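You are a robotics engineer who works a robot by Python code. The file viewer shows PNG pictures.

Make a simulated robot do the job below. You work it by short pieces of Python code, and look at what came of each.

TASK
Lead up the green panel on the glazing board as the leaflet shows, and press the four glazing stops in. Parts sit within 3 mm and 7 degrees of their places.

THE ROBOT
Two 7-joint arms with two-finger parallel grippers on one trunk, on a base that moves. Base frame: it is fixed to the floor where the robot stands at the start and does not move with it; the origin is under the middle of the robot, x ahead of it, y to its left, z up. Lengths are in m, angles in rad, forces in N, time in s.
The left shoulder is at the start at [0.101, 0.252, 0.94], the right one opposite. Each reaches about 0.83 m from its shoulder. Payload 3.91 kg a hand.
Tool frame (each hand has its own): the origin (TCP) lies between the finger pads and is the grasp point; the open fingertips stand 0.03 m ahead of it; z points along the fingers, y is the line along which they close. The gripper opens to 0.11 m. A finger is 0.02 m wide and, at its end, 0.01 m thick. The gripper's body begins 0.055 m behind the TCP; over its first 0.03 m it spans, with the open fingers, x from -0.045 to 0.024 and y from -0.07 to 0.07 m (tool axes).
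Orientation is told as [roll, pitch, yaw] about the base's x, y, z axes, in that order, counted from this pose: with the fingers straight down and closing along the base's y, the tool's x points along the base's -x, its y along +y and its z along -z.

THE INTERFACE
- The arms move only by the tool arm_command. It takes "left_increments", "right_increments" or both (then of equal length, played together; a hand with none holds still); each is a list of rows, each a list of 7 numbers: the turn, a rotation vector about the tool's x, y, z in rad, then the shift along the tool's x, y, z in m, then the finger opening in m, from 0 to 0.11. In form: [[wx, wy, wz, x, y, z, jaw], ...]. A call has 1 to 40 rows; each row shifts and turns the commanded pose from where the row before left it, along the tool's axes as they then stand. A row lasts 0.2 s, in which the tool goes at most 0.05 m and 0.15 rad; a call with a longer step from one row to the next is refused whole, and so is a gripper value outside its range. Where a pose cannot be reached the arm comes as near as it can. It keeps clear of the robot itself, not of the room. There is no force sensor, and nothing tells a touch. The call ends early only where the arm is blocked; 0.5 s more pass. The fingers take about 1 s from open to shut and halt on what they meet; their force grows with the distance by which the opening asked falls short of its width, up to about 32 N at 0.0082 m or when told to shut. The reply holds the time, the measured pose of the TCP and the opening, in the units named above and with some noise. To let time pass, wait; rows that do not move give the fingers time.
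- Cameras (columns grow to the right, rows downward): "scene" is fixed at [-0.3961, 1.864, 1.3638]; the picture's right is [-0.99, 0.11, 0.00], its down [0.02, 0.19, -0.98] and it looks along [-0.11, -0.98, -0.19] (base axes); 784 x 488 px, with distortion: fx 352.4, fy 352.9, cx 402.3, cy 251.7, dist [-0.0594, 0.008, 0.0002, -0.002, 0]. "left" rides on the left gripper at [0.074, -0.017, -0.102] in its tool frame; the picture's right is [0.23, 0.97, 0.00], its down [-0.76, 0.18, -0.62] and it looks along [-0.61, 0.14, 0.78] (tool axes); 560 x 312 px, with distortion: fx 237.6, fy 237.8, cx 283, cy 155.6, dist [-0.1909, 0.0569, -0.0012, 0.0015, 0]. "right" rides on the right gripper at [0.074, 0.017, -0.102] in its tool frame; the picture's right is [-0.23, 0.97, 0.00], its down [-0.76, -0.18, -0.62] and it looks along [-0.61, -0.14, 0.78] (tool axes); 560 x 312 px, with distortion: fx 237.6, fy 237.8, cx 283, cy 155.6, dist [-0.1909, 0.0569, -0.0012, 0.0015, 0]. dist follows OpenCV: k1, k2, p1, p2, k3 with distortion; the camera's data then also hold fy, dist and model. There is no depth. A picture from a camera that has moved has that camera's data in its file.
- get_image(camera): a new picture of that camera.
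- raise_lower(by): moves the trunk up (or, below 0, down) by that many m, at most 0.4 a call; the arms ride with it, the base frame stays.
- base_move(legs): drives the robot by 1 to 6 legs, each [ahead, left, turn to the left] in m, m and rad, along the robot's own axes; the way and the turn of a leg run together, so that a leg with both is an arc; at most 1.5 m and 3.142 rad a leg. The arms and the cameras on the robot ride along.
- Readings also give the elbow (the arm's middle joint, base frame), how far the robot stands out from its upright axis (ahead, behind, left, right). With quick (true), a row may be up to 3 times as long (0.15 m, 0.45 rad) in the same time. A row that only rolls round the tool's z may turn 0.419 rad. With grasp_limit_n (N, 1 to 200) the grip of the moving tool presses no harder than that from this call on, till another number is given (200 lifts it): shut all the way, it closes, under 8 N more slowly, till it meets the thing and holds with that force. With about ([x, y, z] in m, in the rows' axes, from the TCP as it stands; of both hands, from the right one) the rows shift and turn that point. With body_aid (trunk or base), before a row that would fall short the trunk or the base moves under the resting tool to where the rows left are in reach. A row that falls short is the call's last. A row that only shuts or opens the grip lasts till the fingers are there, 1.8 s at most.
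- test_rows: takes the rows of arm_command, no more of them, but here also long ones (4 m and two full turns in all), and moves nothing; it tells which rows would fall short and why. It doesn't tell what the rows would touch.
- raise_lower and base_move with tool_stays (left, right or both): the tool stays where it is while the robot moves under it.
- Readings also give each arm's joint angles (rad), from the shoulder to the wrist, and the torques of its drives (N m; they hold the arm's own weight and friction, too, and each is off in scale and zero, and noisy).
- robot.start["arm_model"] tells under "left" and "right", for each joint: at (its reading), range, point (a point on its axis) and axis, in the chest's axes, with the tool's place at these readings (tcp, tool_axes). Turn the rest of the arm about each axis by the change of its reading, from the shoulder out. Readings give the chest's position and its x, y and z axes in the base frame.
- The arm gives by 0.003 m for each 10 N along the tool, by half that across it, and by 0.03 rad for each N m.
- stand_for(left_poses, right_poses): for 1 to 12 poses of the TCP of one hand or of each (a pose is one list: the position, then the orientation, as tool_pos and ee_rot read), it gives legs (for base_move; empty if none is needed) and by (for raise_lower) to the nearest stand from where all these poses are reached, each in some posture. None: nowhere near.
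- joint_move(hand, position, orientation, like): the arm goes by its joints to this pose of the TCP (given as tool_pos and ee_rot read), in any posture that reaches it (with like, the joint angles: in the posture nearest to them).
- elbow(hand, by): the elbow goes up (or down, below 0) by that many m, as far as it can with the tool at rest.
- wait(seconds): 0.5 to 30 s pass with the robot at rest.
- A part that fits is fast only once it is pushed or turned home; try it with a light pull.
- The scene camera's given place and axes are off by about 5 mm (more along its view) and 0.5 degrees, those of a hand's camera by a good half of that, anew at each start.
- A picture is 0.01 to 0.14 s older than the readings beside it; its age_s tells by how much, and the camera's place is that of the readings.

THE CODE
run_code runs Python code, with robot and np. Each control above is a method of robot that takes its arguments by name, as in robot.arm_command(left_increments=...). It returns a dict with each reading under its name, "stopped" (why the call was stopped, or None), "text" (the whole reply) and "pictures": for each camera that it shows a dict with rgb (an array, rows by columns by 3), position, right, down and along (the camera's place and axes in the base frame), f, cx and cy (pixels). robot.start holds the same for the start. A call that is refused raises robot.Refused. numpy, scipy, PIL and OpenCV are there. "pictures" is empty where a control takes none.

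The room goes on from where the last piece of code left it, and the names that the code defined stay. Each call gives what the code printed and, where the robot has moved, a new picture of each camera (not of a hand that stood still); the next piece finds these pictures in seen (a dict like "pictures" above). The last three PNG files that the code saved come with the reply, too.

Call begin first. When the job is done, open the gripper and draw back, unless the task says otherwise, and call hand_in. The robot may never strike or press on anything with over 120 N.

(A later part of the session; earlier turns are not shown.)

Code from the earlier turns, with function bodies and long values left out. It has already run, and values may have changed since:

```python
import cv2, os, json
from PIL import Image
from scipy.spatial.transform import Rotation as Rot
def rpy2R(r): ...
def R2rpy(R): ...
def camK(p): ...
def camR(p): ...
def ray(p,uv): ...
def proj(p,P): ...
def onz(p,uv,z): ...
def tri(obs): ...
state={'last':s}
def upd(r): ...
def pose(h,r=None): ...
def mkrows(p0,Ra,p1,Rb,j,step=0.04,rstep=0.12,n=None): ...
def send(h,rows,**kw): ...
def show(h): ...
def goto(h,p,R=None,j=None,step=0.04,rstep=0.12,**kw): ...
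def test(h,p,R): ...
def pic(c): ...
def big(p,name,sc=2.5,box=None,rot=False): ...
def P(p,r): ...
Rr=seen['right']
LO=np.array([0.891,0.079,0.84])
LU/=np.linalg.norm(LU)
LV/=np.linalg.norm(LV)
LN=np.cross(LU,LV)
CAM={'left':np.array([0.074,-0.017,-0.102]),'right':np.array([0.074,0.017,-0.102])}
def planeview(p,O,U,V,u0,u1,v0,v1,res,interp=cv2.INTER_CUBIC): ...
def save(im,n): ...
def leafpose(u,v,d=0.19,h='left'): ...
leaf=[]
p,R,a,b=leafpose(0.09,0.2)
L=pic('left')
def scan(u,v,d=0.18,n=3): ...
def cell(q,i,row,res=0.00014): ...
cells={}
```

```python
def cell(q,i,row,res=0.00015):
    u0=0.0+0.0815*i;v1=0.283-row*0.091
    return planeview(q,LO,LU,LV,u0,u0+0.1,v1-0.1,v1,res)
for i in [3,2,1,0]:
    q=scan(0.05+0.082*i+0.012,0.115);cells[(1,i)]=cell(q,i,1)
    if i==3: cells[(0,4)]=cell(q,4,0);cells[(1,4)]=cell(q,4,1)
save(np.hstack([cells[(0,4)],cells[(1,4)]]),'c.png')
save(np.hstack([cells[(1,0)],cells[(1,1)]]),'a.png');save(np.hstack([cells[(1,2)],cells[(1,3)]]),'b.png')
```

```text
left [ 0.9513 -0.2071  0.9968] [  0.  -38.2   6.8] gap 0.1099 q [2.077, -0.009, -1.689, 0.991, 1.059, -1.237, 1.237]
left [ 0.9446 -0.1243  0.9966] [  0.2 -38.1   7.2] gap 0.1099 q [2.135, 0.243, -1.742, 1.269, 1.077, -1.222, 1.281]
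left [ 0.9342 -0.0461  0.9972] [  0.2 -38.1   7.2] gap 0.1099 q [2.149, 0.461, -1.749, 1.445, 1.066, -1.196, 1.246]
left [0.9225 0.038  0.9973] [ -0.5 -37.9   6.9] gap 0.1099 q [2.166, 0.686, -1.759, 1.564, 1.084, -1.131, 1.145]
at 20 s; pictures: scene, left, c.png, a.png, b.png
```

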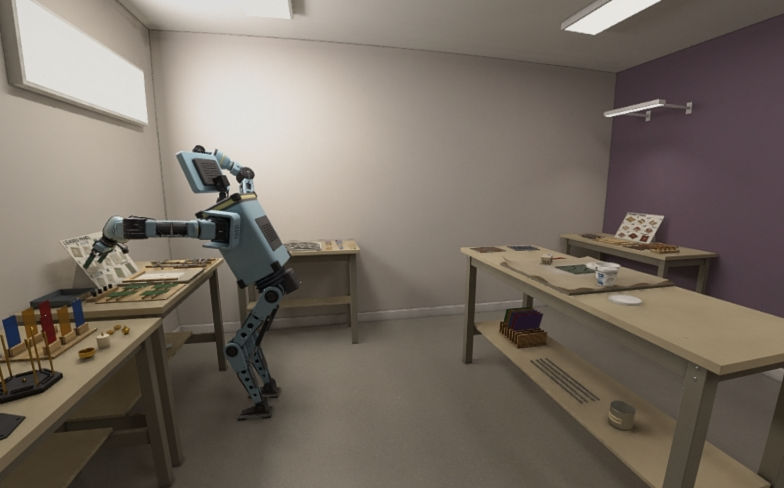

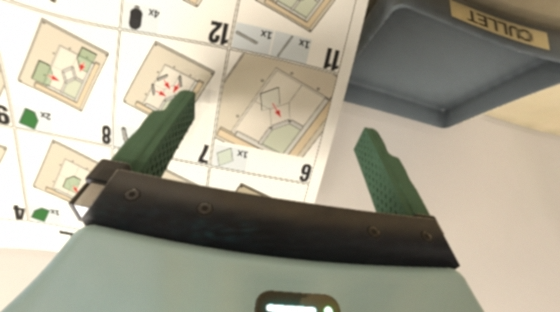

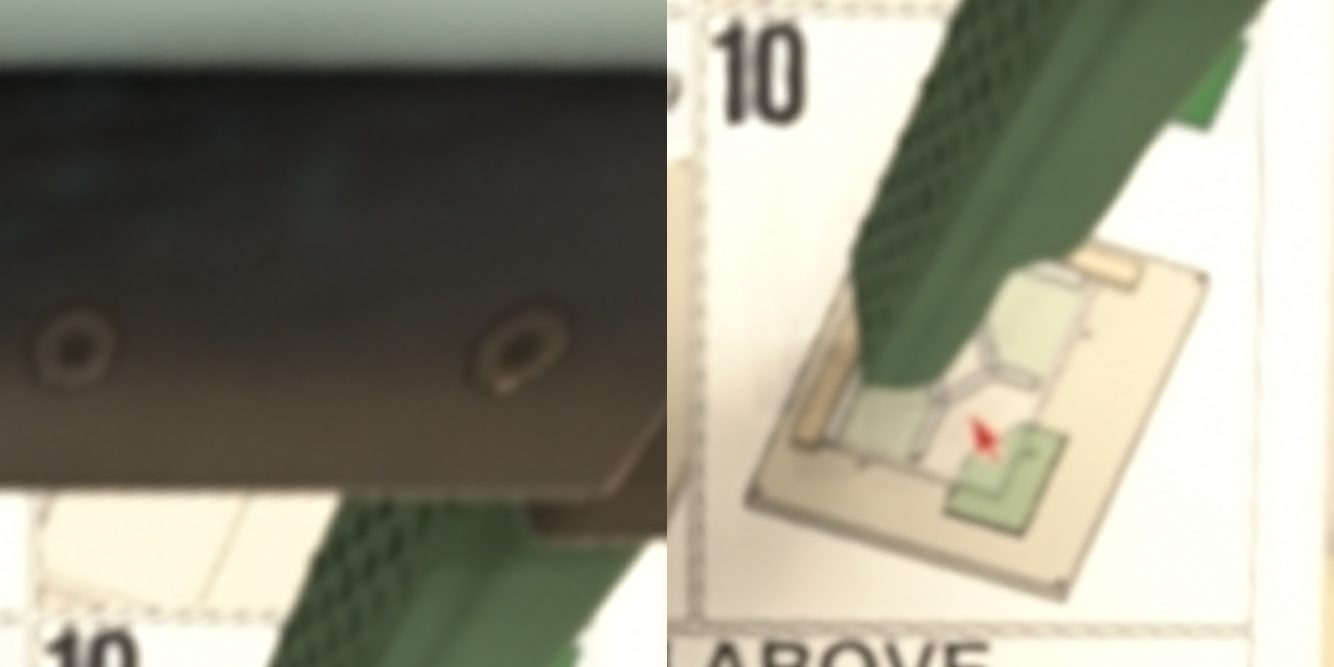

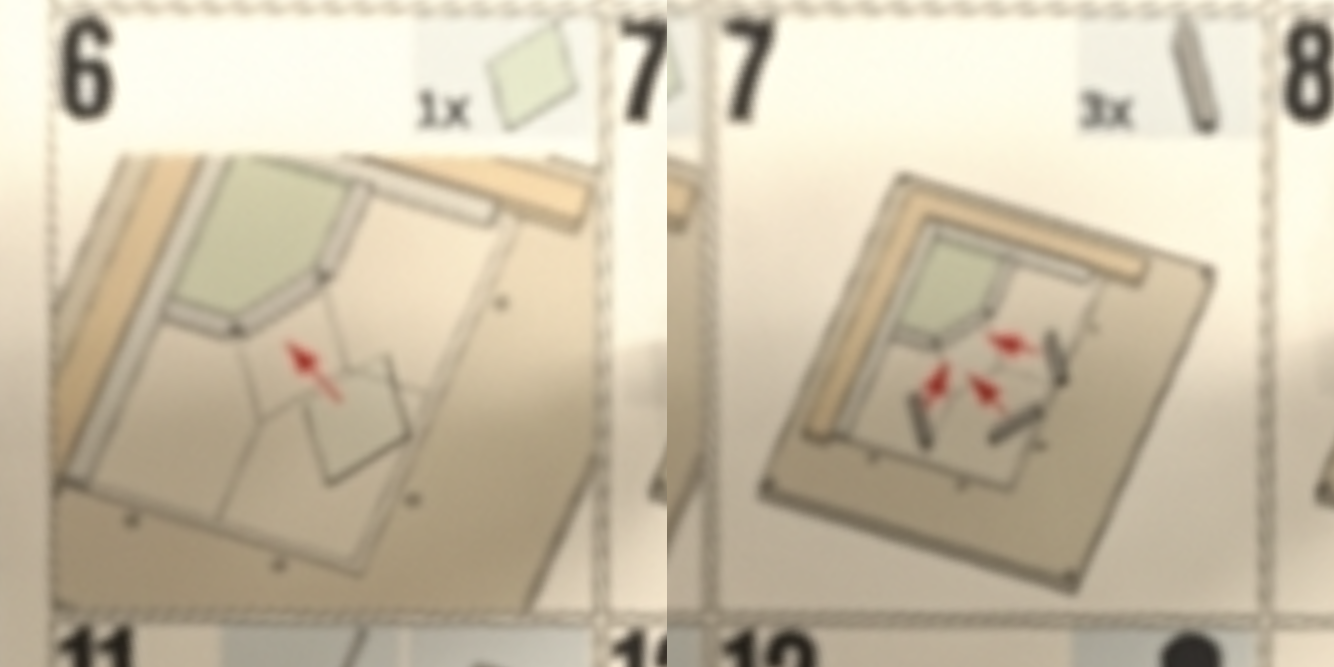

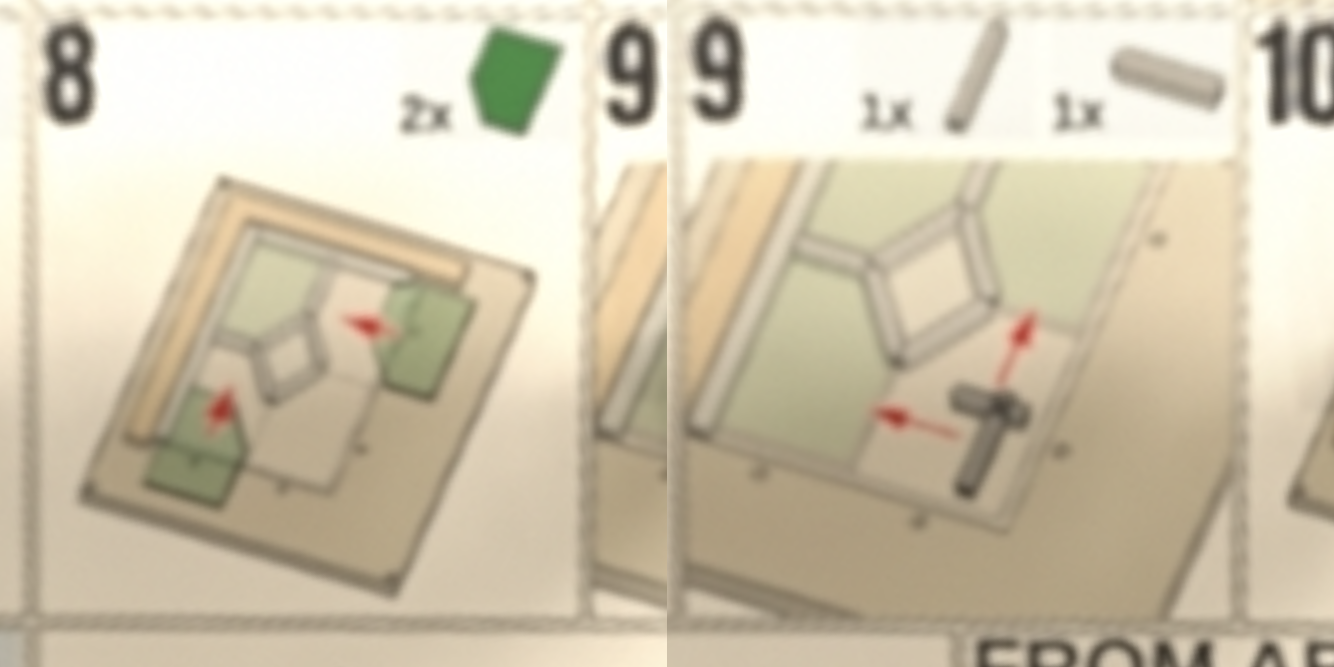

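```python
for u,i in [(0.06,0),(0.145,1),(0.25,2),(0.36,3)]:
    print(leafpose(u,0.04,0.18)[2:])
    q=scan(u,0.04)
    u0=[0,0.08,0.17,0.3][i]
    cells[(2,i)]=planeview(q,LO,LU,LV,u0,u0+(0.1 if i<2 else 0.13),0.0,0.105,0.00015 if i<2 else 0.00016)
save(np.hstack([cells[(2,0)],cells[(2,1)]]),'a.png');save(cells[(2,2)],'b.png');save(cells[(2,3)],'c.png')
```

```text
(np.float64(0.026805450966285033), np.float64(0.9030394482276767))
left [0.8844 0.0362 0.9336] [  0.3 -37.8   7. ] gap 0.1099 q [2.061, 0.735, -1.806, 1.712, 0.918, -1.121, 1.316]
(np.float64(0.026805450966285036), np.float64(0.9030394482276767))
left [ 0.8968 -0.0516  0.9319] [  0.2 -38.1   6.8] gap 0.1099 q [2.04, 0.51, -1.778, 1.606, 0.906, -1.196, 1.408]
(np.float64(0.02680545096628498), np.float64(0.9030394482276767))
left [ 0.9069 -0.1525  0.9332] [ -0.3 -38.    7.2] gap 0.1099 q [2.014, 0.23, -1.751, 1.384, 0.927, -1.239, 1.447]
(np.float64(0.026805450966284988), np.float64(0.9030394482276767))
left [ 0.9207 -0.2635  0.9315] [ -0.2 -38.    7. ] gap 0.1099 q [1.981, -0.134, -1.735, 0.951, 0.976, -1.222, 1.372]
at 24 s; pictures: scene, left, a.png, b.png, c.png
```

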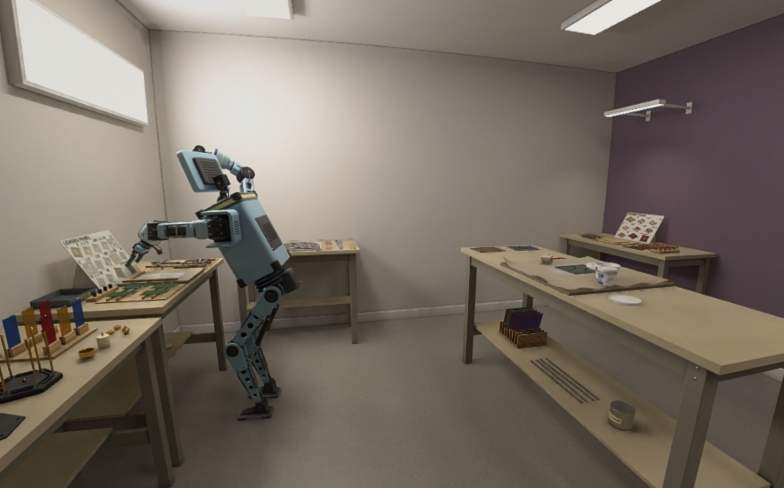

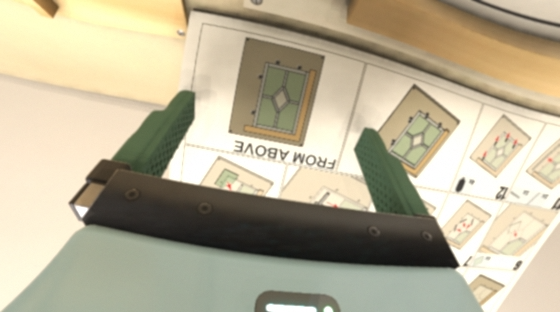

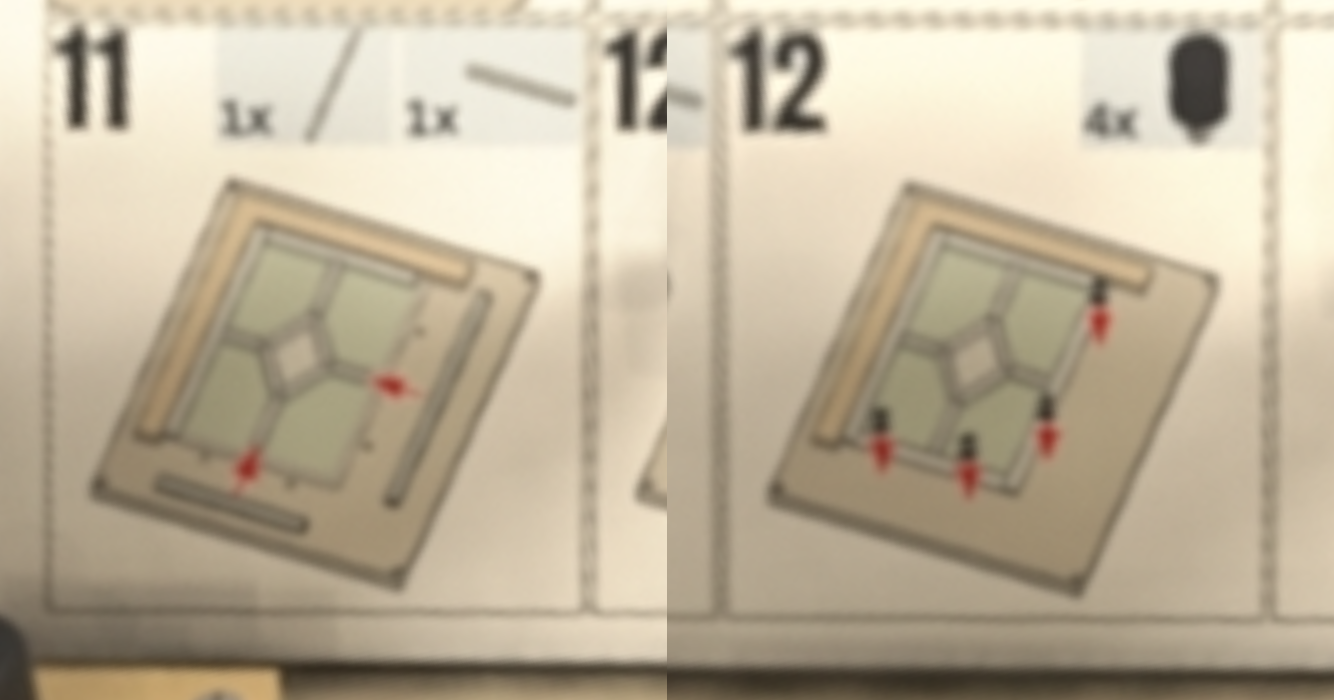

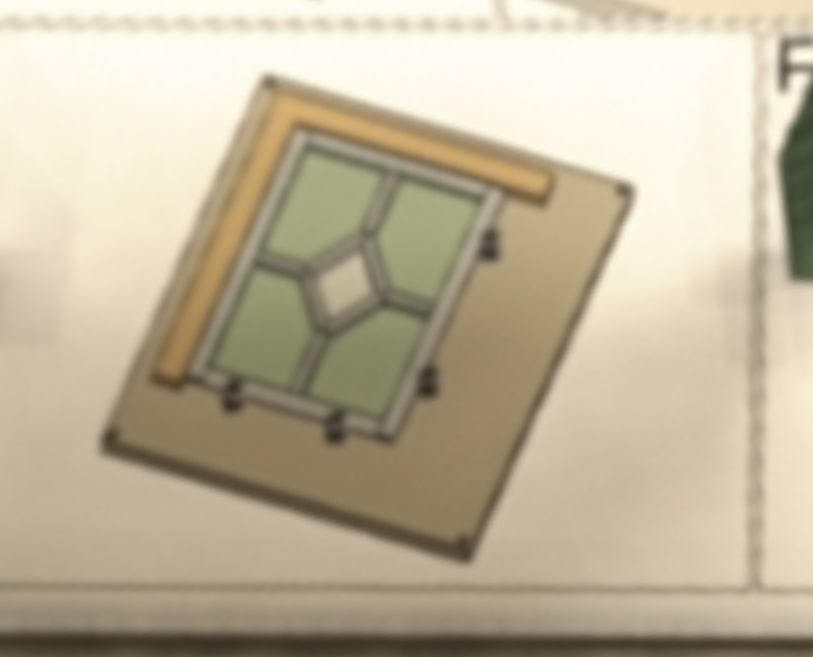

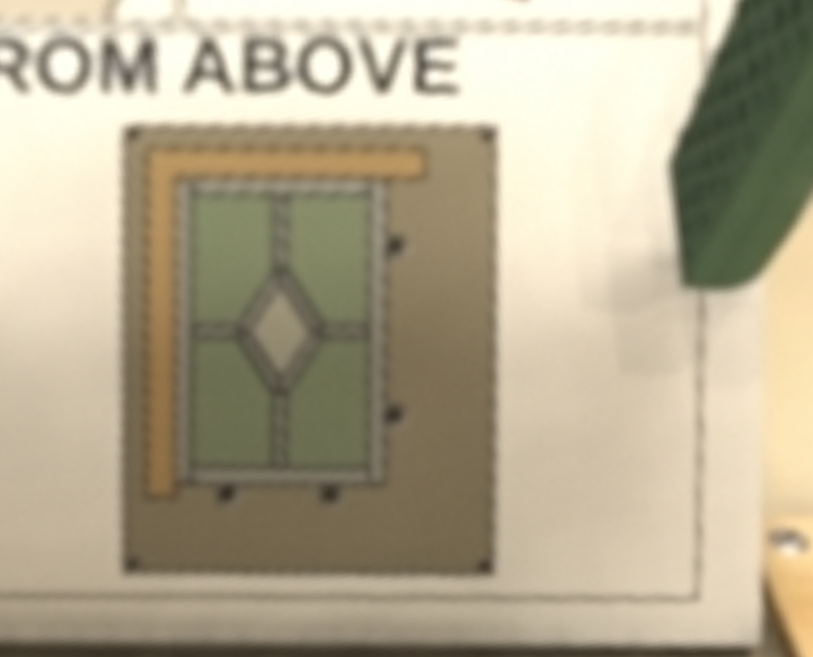

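```python
def avgpic(h,n=3):
    ps=[pic(h) for i in range(n)]
    q=dict(ps[0]);q['rgb']=np.mean([x['rgb'] for x in ps],0).round().astype(np.uint8)
    for k in ('position','right','down','along'): q[k]=np.mean([x[k] for x in ps],0)
    q['hand']=h
    return q
def top(p,z,x0,x1,y0,y1,res=0.0004,grid=0.02,gam=1.0):
    im=planeview(p,np.array([0,0,z]),np.array([0,-1.,0]),np.array([1.,0,0]),-y1,-y0,x0,x1,res).copy()
    if gam!=1: im=(255*(im/255.)**gam).astype(np.uint8)
    if grid:
        for x in np.arange(np.ceil(x0/grid)*grid,x1,grid):
            r=int(round((x1-x)/res));cv2.line(im,(0,r),(12,r),(255,0,0),1);cv2.putText(im,'%.3f'%x,(14,r+4),0,0.4,(255,0,0),1,cv2.LINE_AA)
        for y in np.arange(np.ceil(y0/grid)*grid,y1,grid):
            c=int(round((y1-y)/res));cv2.line(im,(c,0),(c,12),(0,0,255),1);cv2.putText(im,'%.2f'%y,(c-18,24),0,0.4,(0,0,255),1,cv2.LINE_AA)
    return im
goto('left',[0.8,-0.15,1.05],[0,-15,0])
print(test('left',[0.66,-0.12,1.03],[0,15,0]))
print(test('right',[0.66,-0.56,1.03],[0,15,0]))
goto('left',[0.66,-0.12,1.03],[0,15,0])
goto('right',[0.66,-0.56,1.05],[0,15,0])
V={}
V['b1']=avgpic('left');V['r1']=avgpic('right')
save(top(V['b1'],0.85,0.5,0.92,-0.4,0.1,0.0005),'a.png')
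save(top(V['r1'],0.855,0.5,0.98,-0.8,-0.3,0.0005),'b.png')
```

```text
left [ 0.8021 -0.1502  1.0501] [  0.1 -15.    0. ] gap 0.1099 q [2.183, 0.33, -1.513, 1.583, 1.471, -1.595, 1.244]
every row is in reach
every row is in reach
left [ 0.6588 -0.1163  1.0296] [-0.1 15.1  0. ] gap 0.1099 q [2.089, 0.471, -1.442, 1.84, 1.93, -1.751, 1.417]
right [ 0.6585 -0.5628  1.0494] [-0.1 15.1  0.1] gap 0.11 q [-0.086, 2.241, 0.478, 1.908, -0.929, 1.471, -2.58]
at 30 s; pictures: scene, right, left, a.png, b.png
```

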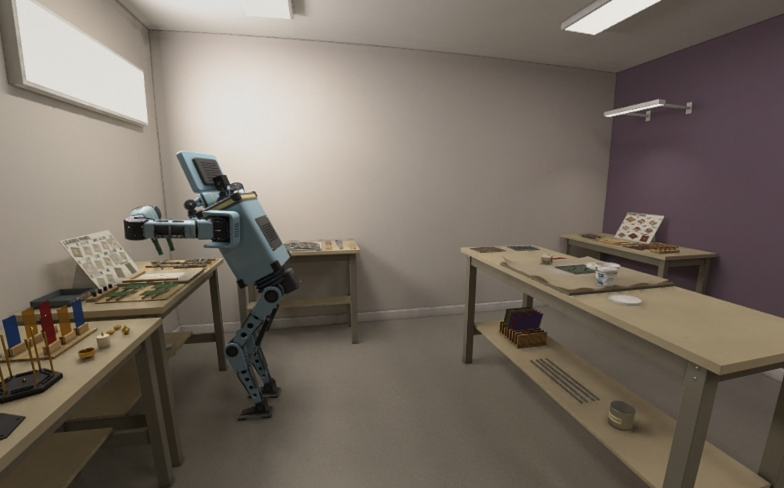

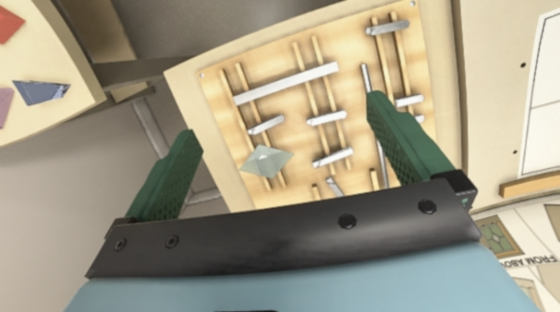

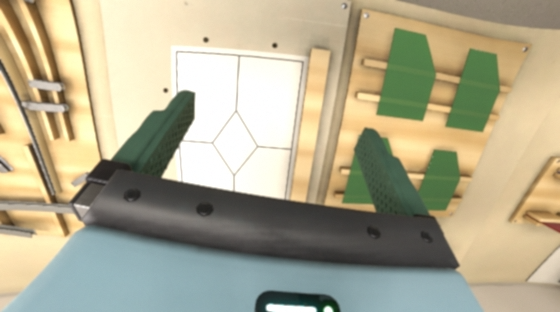

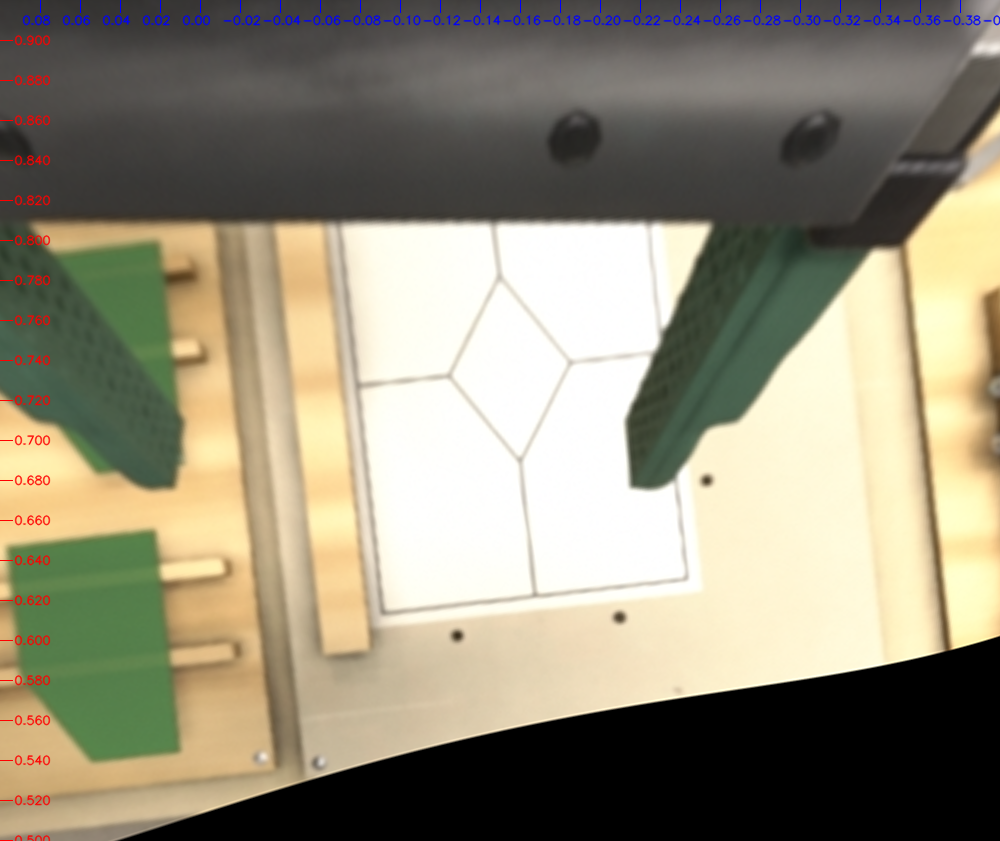

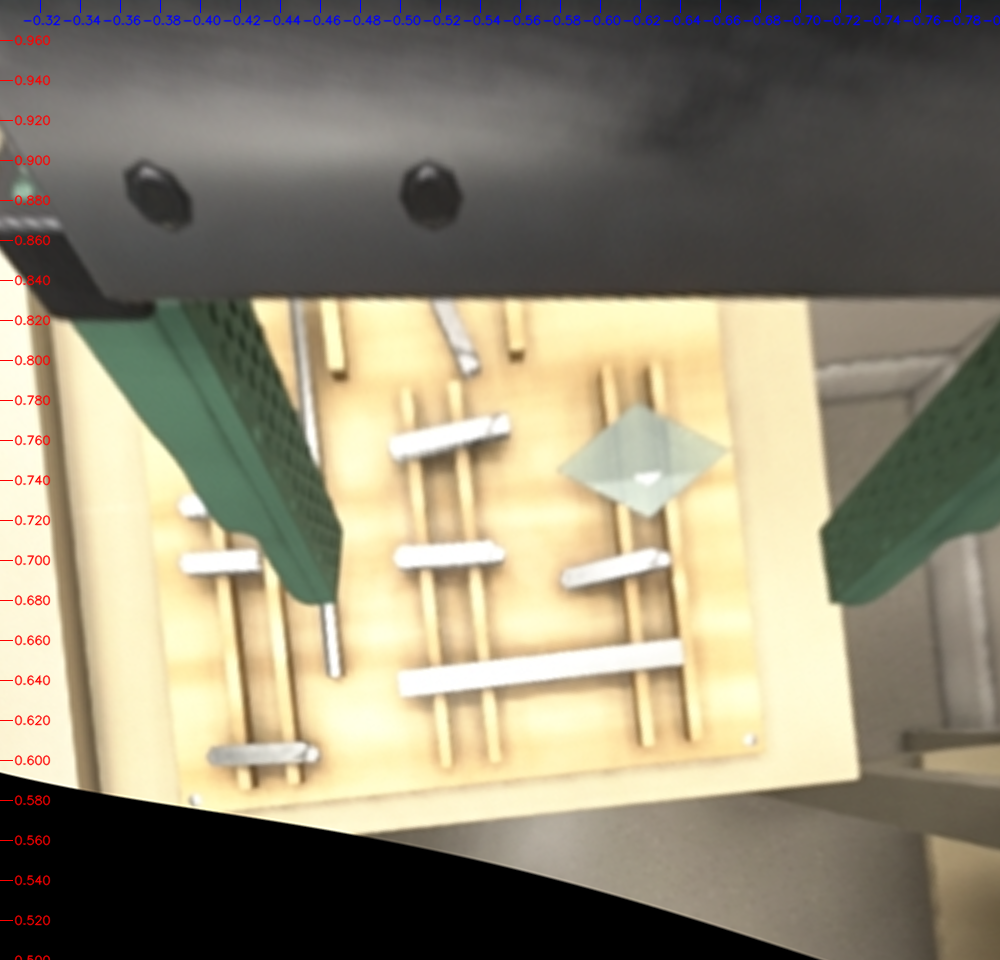

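```python
goto('right',[0.82,-0.56,1.03],[0,15,6])
V['r2']=avgpic('right')
goto('left',[0.78,-0.12,1.03],[0,15,6])
V['b2']=avgpic('left')
save(top(V['r2'],0.855,0.6,1.0,-0.75,-0.3,0.0004,gam=1.5),'a.png')
save(top(V['b2'],0.85,0.58,0.96,-0.35,0.15,0.0004,gam=1.5),'b.png')
goto('right',[0.76,-0.46,1.0],[0,15,6])
V['r3']=avgpic('right')
save(top(V['r3'],0.855,0.6,0.92,-0.65,-0.3,0.0003,gam=1.5),'c.png')
```

```text
right [ 0.8233 -0.5578  1.0307] [ 0.  15.1  6. ] gap 0.11 q [-0.675, 2.51, 0.935, 1.126, -1.031, 1.672, -2.902]
left [ 0.7792 -0.1221  1.028 ] [ 0.3 15.1  5.9] gap 0.1099 q [2.086, 0.297, -1.456, 1.285, 1.829, -1.836, 1.14]
right [ 0.7593 -0.4573  1.0006] [-0.2 14.9  5.7] gap 0.11 q [-0.675, 2.477, 1.021, 1.564, -1.059, 1.532, -2.505]
at 34 s; pictures: scene, right, left, a.png, b.png, c.png
```

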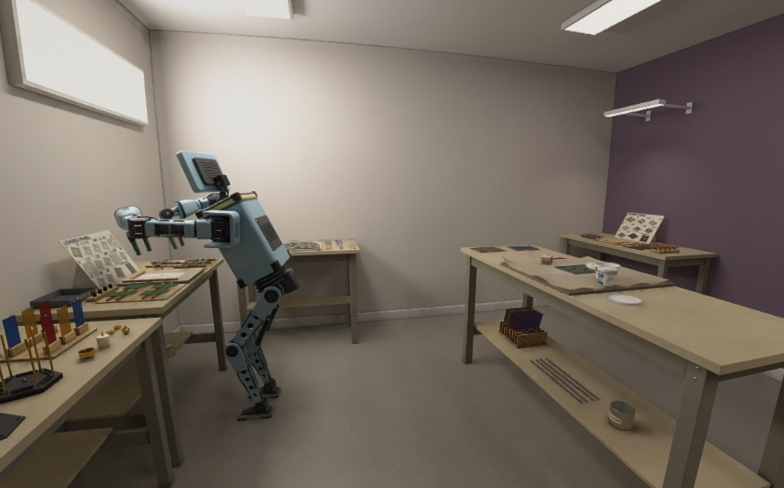

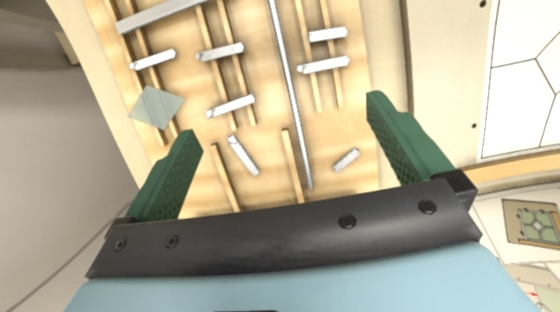

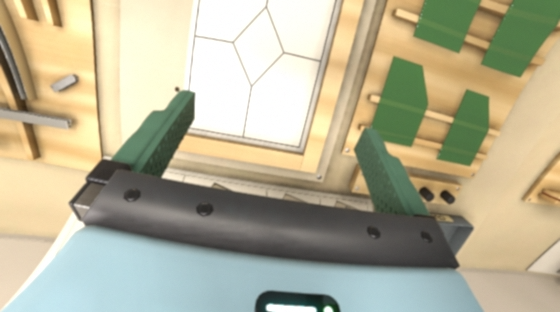

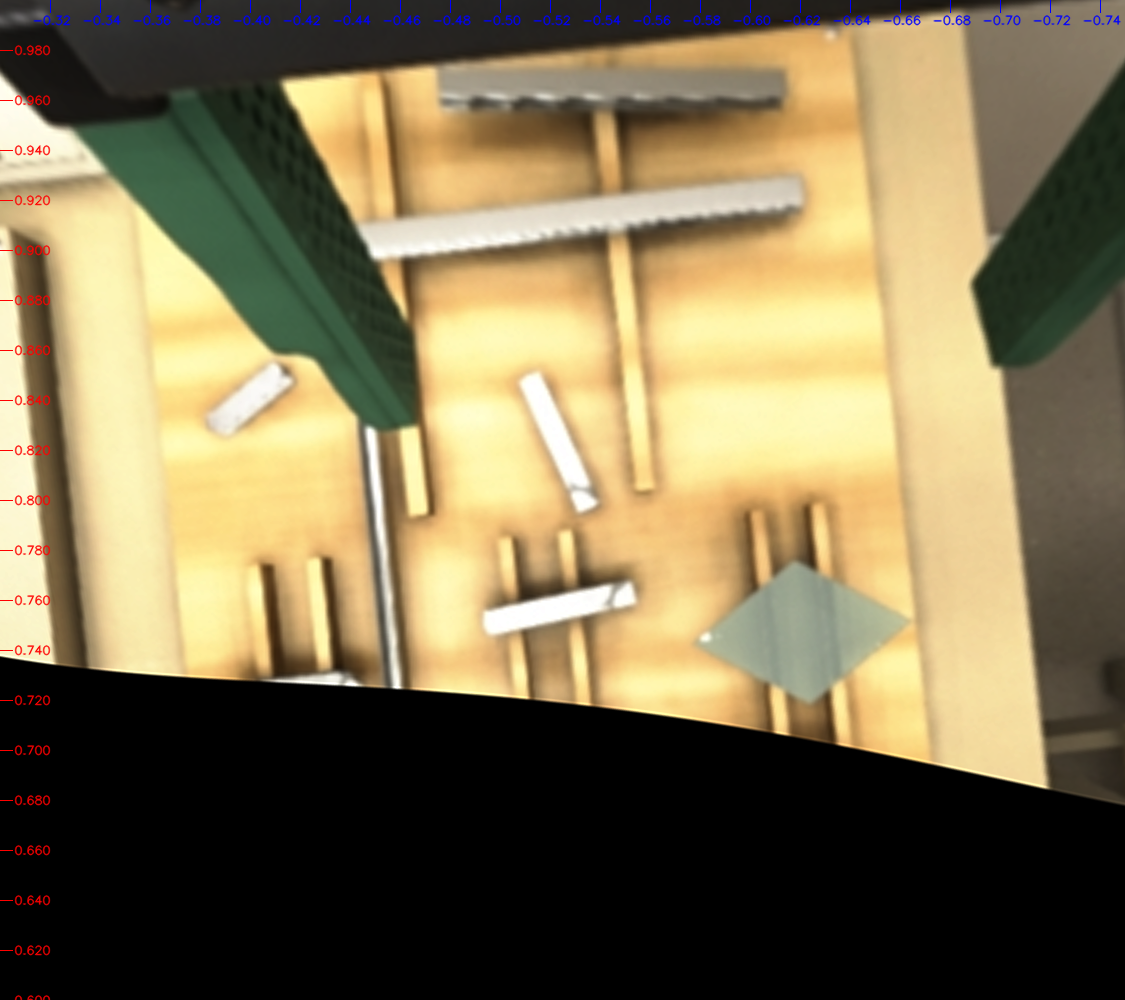

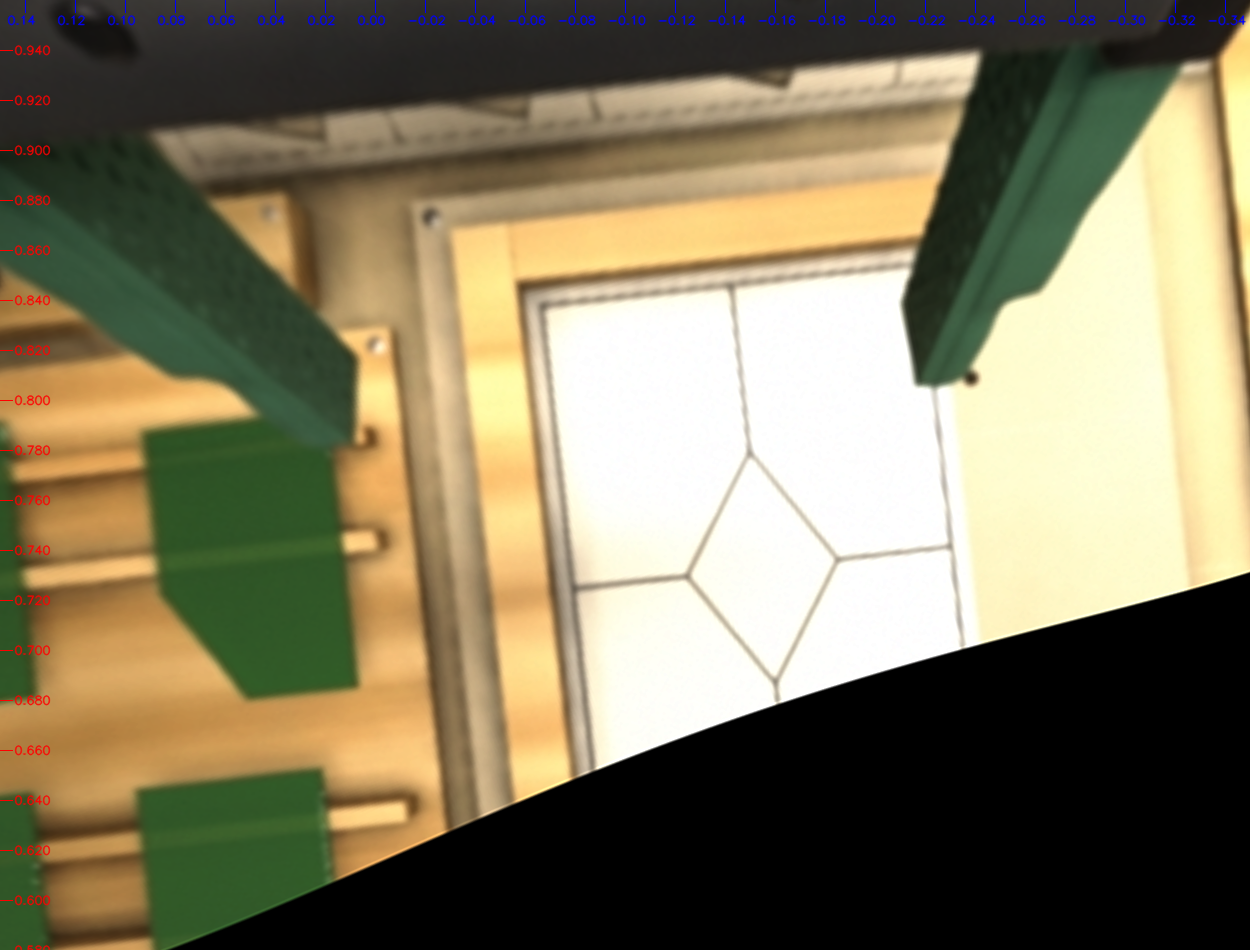

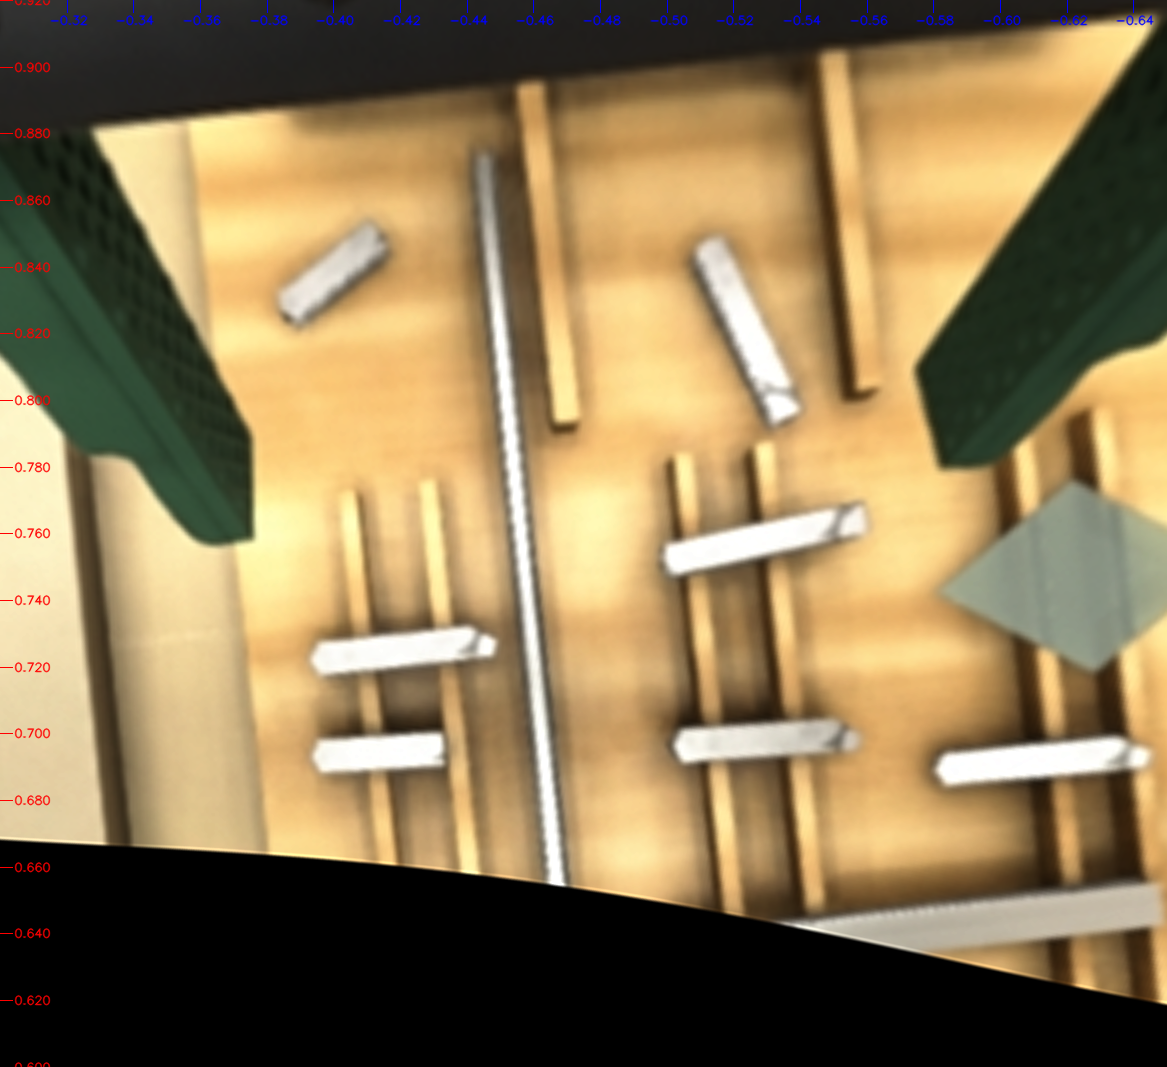

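```python
def avgpic(h,n=3):
    rs=[robot.get_image(camera=h) for i in range(n)]
    ps=[r['pictures'][h] for r in rs]
    q=dict(ps[0]);q['rgb']=np.mean([x['rgb'] for x in ps],0).round().astype(np.uint8)
    for k in ('position','right','down','along'): q[k]=np.mean([x[k] for x in ps],0)
    q['hand']=h;q['sd']=np.std([x['position'] for x in ps],0)
    if h+'_tool_pos' in rs[0]:
        q['tp']=np.mean([r[h+'_tool_pos'] for r in rs],0);q['tR']=Rot.from_matrix([rpy2R(r[h+'_ee_rot']) for r in rs]).mean().as_matrix()
        q['gap']=np.mean([r[h+'_finger_gap'] for r in rs])
    return q
r=robot.get_image(camera='left');print(r.keys());print(r['text'])
q=avgpic('left',8);print(q['sd'],q.get('tp'))
def lookpose(h,T,rpy,d,px=(283,95)):
    R=rpy2R(np.radians(rpy))
    sg=1 if h=='left' else -1
    Rc=np.array([[0.228*sg,0.9737,0],[-0.762,0.178*sg,-0.623],[-0.6065,0.142*sg,0.782]]).T
    v=np.array([(px[0]-283)/237.6,(px[1]-155.6)/237.6,1]);v/=np.linalg.norm(v)
    c=np.array(T)-R@Rc@v*d
    return c-R@CAM[h],R
BC=np.array([0.7335,-0.155,0.85])
for rp,d in [([0,15,6],0.3),([0,0,6],0.25),([0,-20,6],0.28),([0,10,-40],0.27),([0,10,-80],0.27),([0,10,40],0.27),([20,5,0],0.27),([-20,5,0],0.27),([0,10,80],0.27)]:
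    p,R=lookpose('left',BC,rp,d);print(rp,p,test('left',p,R)[:150])
```

```text
dict_keys(['stopped', 'text', 'taken', 'pictures'])
taken
[0. 0. 0.] None
[0, 15, 6] [ 0.7348 -0.166   1.0275] every row is in reach
[0, 0, 6] [ 0.7085 -0.1641  0.9759] every row is in reach
[0, -20, 6] [ 0.647  -0.1734  0.9811] every row is in reach
[0, 10, -40] [ 0.7218 -0.156   0.9978] every row is in reach
[0, 10, -80] [ 0.7239 -0.1483  0.9978] every row is in reach
[0, 10, 40] [ 0.7325 -0.1667  0.9978] every row is in reach
[20, 5, 0] [ 0.7114 -0.2121  0.9851] every row is in reach
[-20, 5, 0] [ 0.7119 -0.1135  0.9907] every row is in reach
[0, 10, 80] [ 0.7402 -0.1646  0.9978] every row is in reach
at 34 s; pictures: scene
```

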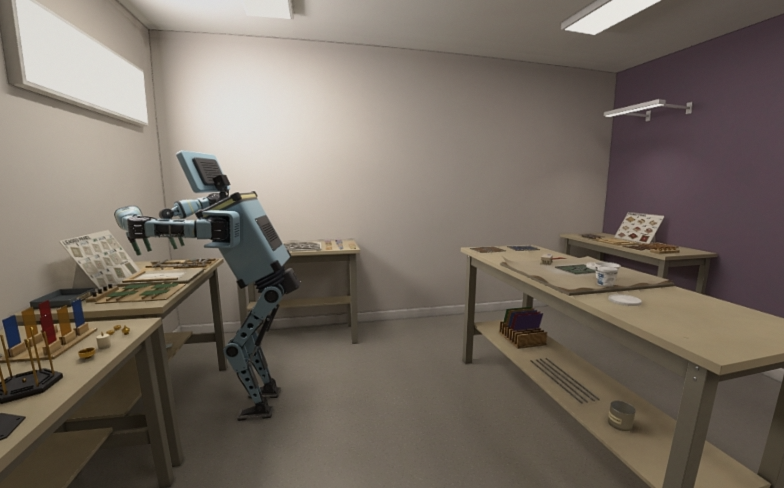

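```python
a=pic('left');b=pic('left');print(np.abs(a['rgb'].astype(float)-b['rgb']).mean(),a['age_s'],b['age_s'])
for i in range(5):
    r=upd(robot.wait(seconds=0.5));a=pic('left');p,R=pose('left')
    print(r['t'],p,r['left_ee_rot'],a['position'],R.T@(a['position']-p),R.T@a['along'],R.T@a['right'])
```

```text
4.608203601953602 0.045 0.045
34.4 [ 0.7791 -0.1213  1.0275] [0.003, 0.262, 0.104] [ 0.7373 -0.1421  1.146 ] [ 0.0729 -0.016  -0.1032] [-0.6078  0.1424  0.7813] [ 0.2258  0.9742 -0.0019]
34.9 [ 0.7792 -0.1213  1.0275] [0.003, 0.262, 0.104] [ 0.7373 -0.1421  1.146 ] [ 0.073  -0.016  -0.1032] [-0.6077  0.1424  0.7813] [ 0.2258  0.9743 -0.0019]
35.4 [ 0.7792 -0.1214  1.0275] [0.003, 0.262, 0.104] [ 0.7373 -0.1421  1.146 ] [ 0.073  -0.0159 -0.1032] [-0.6078  0.1424  0.7813] [ 0.2257  0.9743 -0.0019]
35.9 [ 0.7792 -0.1214  1.0275] [0.003, 0.262, 0.104] [ 0.7373 -0.1421  1.1461] [ 0.073  -0.0159 -0.1033] [-0.6078  0.1424  0.7813] [ 0.2257  0.9743 -0.0019]
36.4 [ 0.7792 -0.1214  1.0275] [0.003, 0.262, 0.104] [ 0.7373 -0.1421  1.146 ] [ 0.073  -0.0159 -0.1032] [-0.6078  0.1424  0.7813] [ 0.2257  0.9743 -0.0019]
at 36 s; pictures: scene
```

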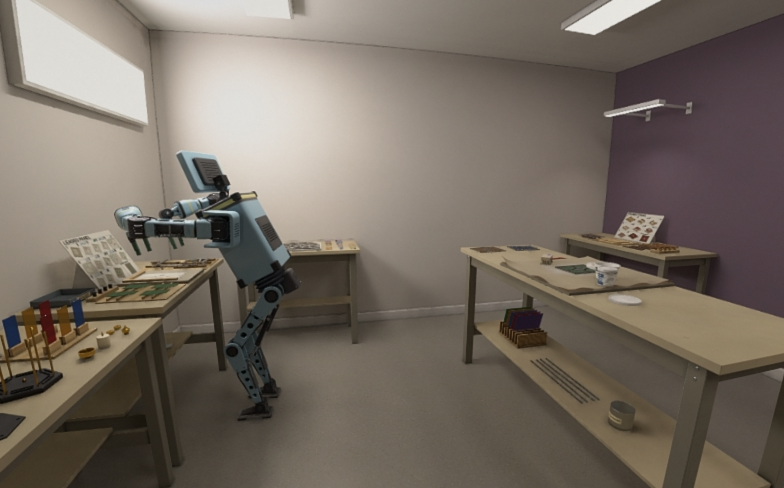

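```python
def avgpic(h,n=4):
    ps=[pic(h) for i in range(n)]
    q=dict(ps[-1]);q['rgb']=np.mean([x['rgb'] for x in ps],0).round().astype(np.uint8)
    q['hand']=h;q['tp'],q['tR']=pose(h);q['gap']=state['last'][h+'_finger_gap'];q['q']=state['last'][h+'_joint angles']
    return q
def settle(t=0.5): return upd(robot.wait(seconds=t))
goto('right',[0.68,-0.56,1.05],[0,0,6])
cal={'left':[],'right':[]}
for rp,d in [([0,15,6],0.3),([0,0,6],0.25),([0,-20,6],0.28),([0,10,-40],0.27),([0,10,-80],0.27),([20,5,0],0.27),([-20,5,0],0.27),([0,10,40],0.27),([0,10,80],0.27),([0,0,6],0.22)]:
    p,R=lookpose('left',BC,rp,d)
    goto('left',p,R);settle();cal['left'].append(avgpic('left'))
ims=[top(q,0.85,0.58,0.88,-0.28,-0.03,0.001,grid=0) for q in cal['left']]
save(np.vstack([np.hstack(ims[:5]),np.hstack(ims[5:])]),'a.png')
for q in cal['left']: print(q['tR'].T@(q['position']-q['tp']),q['tR'].T@q['along'],q['tR'].T@q['right'])
```

```text
right [ 0.6786 -0.5586  1.0481] [ 0.3 -0.2  6.1] gap 0.11 q [-0.377, 1.965, 0.979, 2.018, -1.286, 1.546, -2.485]
left [ 0.737  -0.1686  1.0302] [-0.1 15.   6.4] gap 0.1099 q [2.096, 0.251, -1.456, 1.419, 1.871, -1.778, 1.326]
left [ 0.7069 -0.1638  0.9773] [-0.1 -0.4  5.8] gap 0.1099 q [2.063, 0.347, -1.552, 1.782, 1.606, -1.595, 1.532]
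left [ 0.647  -0.1719  0.9819] [ -0.1 -20.2   6. ] gap 0.1099 q [2.133, 0.316, -1.618, 2.162, 1.321, -1.628, 1.944]
left [ 0.7204 -0.1573  0.9953] [  0.   10.2 -39.8] gap 0.1099 q [2.119, 0.267, -1.564, 1.58, 1.759, -1.742, 0.627]
left [ 0.7259 -0.1447  1.0003] [  0.1   9.9 -80. ] gap 0.1099 q [2.119, 0.286, -1.56, 1.642, 1.655, -1.773, -0.04]
left [ 0.71   -0.2152  0.9819] [20.3  5.   0.2] gap 0.1099 q [2.196, -0.026, -1.742, 1.381, 1.789, -1.799, 1.363]
left [ 0.7139 -0.1102  0.9941] [-20.    4.8  -0.2] gap 0.1099 q [2.039, 0.654, -1.503, 1.864, 1.805, -1.344, 1.203]
left [ 0.7312 -0.1689  0.9961] [ 0.2 10.  39.9] gap 0.1099 q [2.135, 0.337, -1.613, 1.587, 1.843, -1.506, 1.934]
left [ 0.7422 -0.1652  0.9972] [ 0.2 10.  80.4] gap 0.1099 q [2.192, 0.391, -1.674, 1.662, 1.81, -1.367, 2.648]
left [ 0.7169 -0.1575  0.9486] [0.  0.1 6. ] gap 0.1099 q [2.135, 0.344, -1.716, 1.744, 1.655, -1.447, 1.487]
[ 0.0744 -0.0169 -0.1014] [-0.6075  0.142   0.7815] [ 0.2264  0.974  -0.001 ]
[ 0.0728 -0.0152 -0.1023] [-0.6072  0.1413  0.7819] [0.2276 0.9737 0.0009]
[ 0.0722 -0.0161 -0.1034] [-0.6072  0.1417  0.7818] [0.2285 0.9736 0.0009]
[ 0.0738 -0.0153 -0.1029] [-0.606   0.1418  0.7827] [0.2282 0.9736 0.0003]
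[ 0.0731 -0.0168 -0.1028] [-0.6076  0.1416  0.7815] [ 0.2261  0.9741 -0.0009]
[ 0.0735 -0.0148 -0.1039] [-0.6061  0.1421  0.7825] [ 0.2276  0.9737 -0.0004]
[ 0.0734 -0.0173 -0.1012] [-0.6068  0.1412  0.7822] [0.227  0.9739 0.0003]
[ 0.0738 -0.0179 -0.1033] [-0.606   0.1422  0.7827] [ 0.2268  0.974  -0.0013]
[ 0.0725 -0.0179 -0.1034] [-0.6061  0.1429  0.7825] [ 0.2268  0.9739 -0.0022]
[ 0.0724 -0.0174 -0.1037] [-0.6073  0.1435  0.7814] [ 0.2273  0.9738 -0.0022]
at 59 s; pictures: scene, right, left, a.png
```

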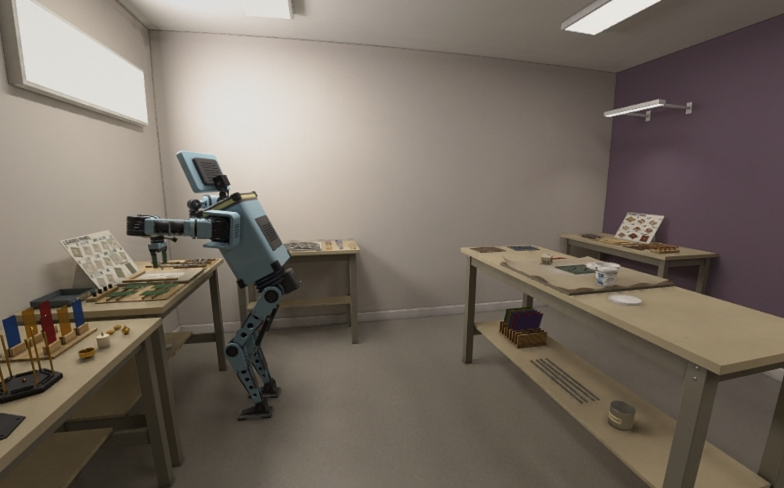

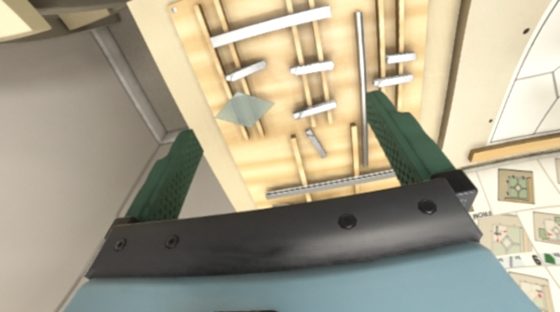

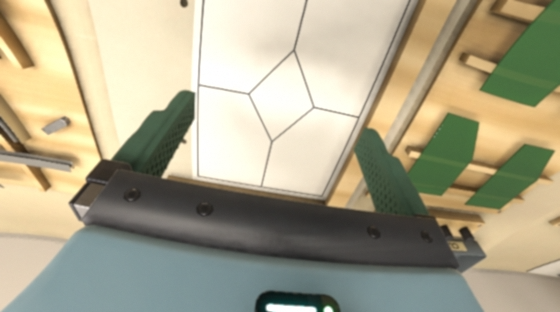

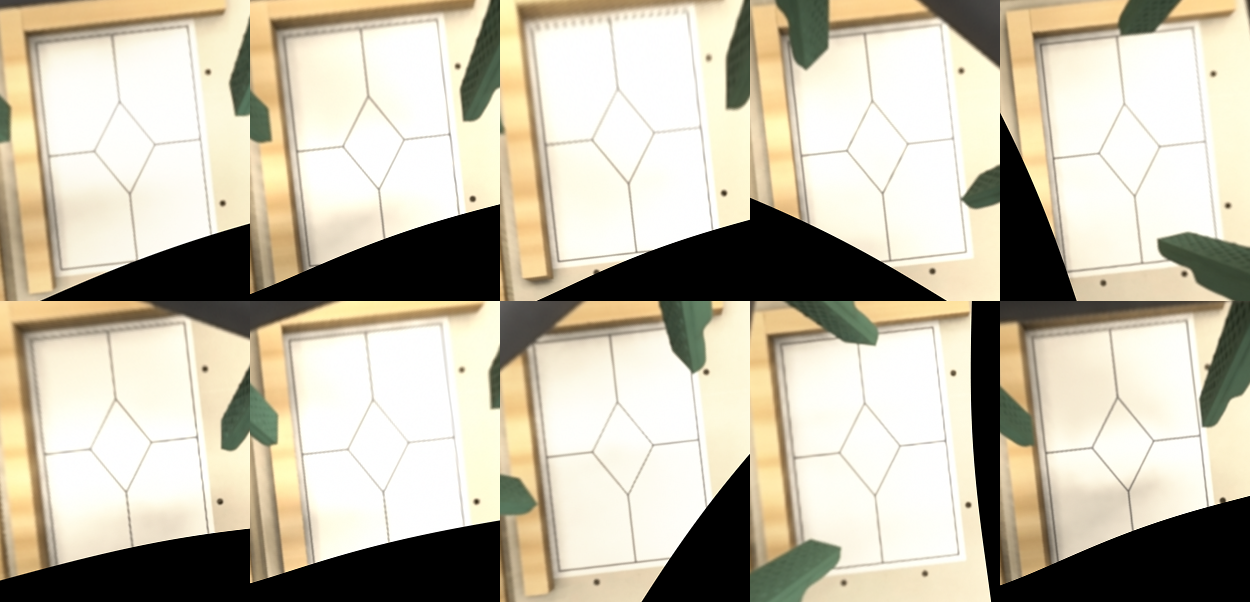

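```python
goto('left',[0.68,0.1,1.05],[0,0,6])
for rp,d in [([0,15,6],0.3),([0,0,6],0.25),([0,-20,6],0.28),([0,10,40],0.27),([0,10,80],0.27),([20,5,0],0.27),([-20,5,0],0.27),([0,10,-40],0.27),([0,10,-80],0.27),([0,0,6],0.22)]:
    p,R=lookpose('right',BC,rp,d)
    t=test('right',p,R)
    if 'every' not in t: print(rp,t);continue
    goto('right',p,R);settle();cal['right'].append(avgpic('right'))
```

```text
left [0.6841 0.0979 1.0473] [-0.2 -0.1  6. ] gap 0.1099 q [2.353, 1.086, -1.66, 2.037, 1.794, -1.676, 1.056]
[0, 15, 6] right hand would fall short: row 7, 8, 9, 10, 11 (row 7: joint 2 at its end (1 is at the shoulder); short by 0.038 m and 0.017 rad; another posture of the arm reaches the last pose; with body_aid the robot looks for a place from which the rows are in reach)
[0, 0, 6] right hand would fall short: row 7, 8, 9, 10, 11 (row 7: joint 2 at its end (1 is at the shoulder); short by 0.013 m and 0.0 rad; another posture of the arm reaches the last pose; with body_aid the robot looks for a place from which the rows are in reach)
[0, -20, 6] right hand would fall short: row 8, 9, 10, 11 (row 8: joint 2 at its end (1 is at the shoulder); short by 0.031 m and 0.017 rad; another posture of the arm reaches the last pose; with body_aid the robot looks for a place from which the rows are in reach)
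[0, 10, 40] right hand would fall short: row 7, 8, 9, 10, 11 (row 7: joint 2 at its end (1 is at the shoulder); short by 0.03 m and 0.052 rad; another posture of the arm reaches the last pose; with body_aid the robot looks for a place from which the rows are in reach)
[0, 10, 80] right hand would fall short: row 7, 8, 9, 10, 11 (row 7: joint 2 at its end (1 is at the shoulder); short by 0.031 m and 0.105 rad; another posture of the arm reaches the last pose; with body_aid the robot looks for a place from which the rows are in reach)
[20, 5, 0] right hand would fall short: row 9, 10 (row 9: joint 2 at its end (1 is at the shoulder); short by 0.038 m and 0.035 rad; another posture of the arm reaches the last pose; with body_aid the robot looks for a place from which the rows are in reach)
[-20, 5, 0] right hand would fall short: row 6, 7, 8, 9, 10, 11, 12 (row 6: joint 2 at its end (1 is at the shoulder); short by 0.016 m and 0.017 rad; no clear posture reaches the last pose from here; it does with the base 0.1 m ahead and 0.0 to the left; it does with the tool turned by [0.175, 0.175, -0.087] rad about the base axes; with body_aid the robot looks for a place from which the rows are in reach)
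[0, 10, -40] right hand would fall short: row 7, 8, 9, 10, 11 (row 7: joint 2 at its end (1 is at the shoulder); short by 0.02 m and 0.035 rad; another posture of the arm reaches the last pose; with body_aid the robot looks for a place from which the rows are in reach)
[0, 10, -80] right hand would fall short: row 9, 10, 11, 12, 13 (row 9: joint 2 at its end (1 is at the shoulder); short by 0.035 m and 0.105 rad; another posture of the arm reaches the last pose; with body_aid the robot looks for a place from which the rows are in reach)
[0, 0, 6] right hand would fall short: row 7, 8, 9, 10, 11 (row 7: joint 2 at its end (1 is at the shoulder); short by 0.013 m and 0.0 rad; another posture of the arm reaches the last pose; with body_aid the robot looks for a place from which the rows are in reach)
at 61 s; pictures: scene, left
```

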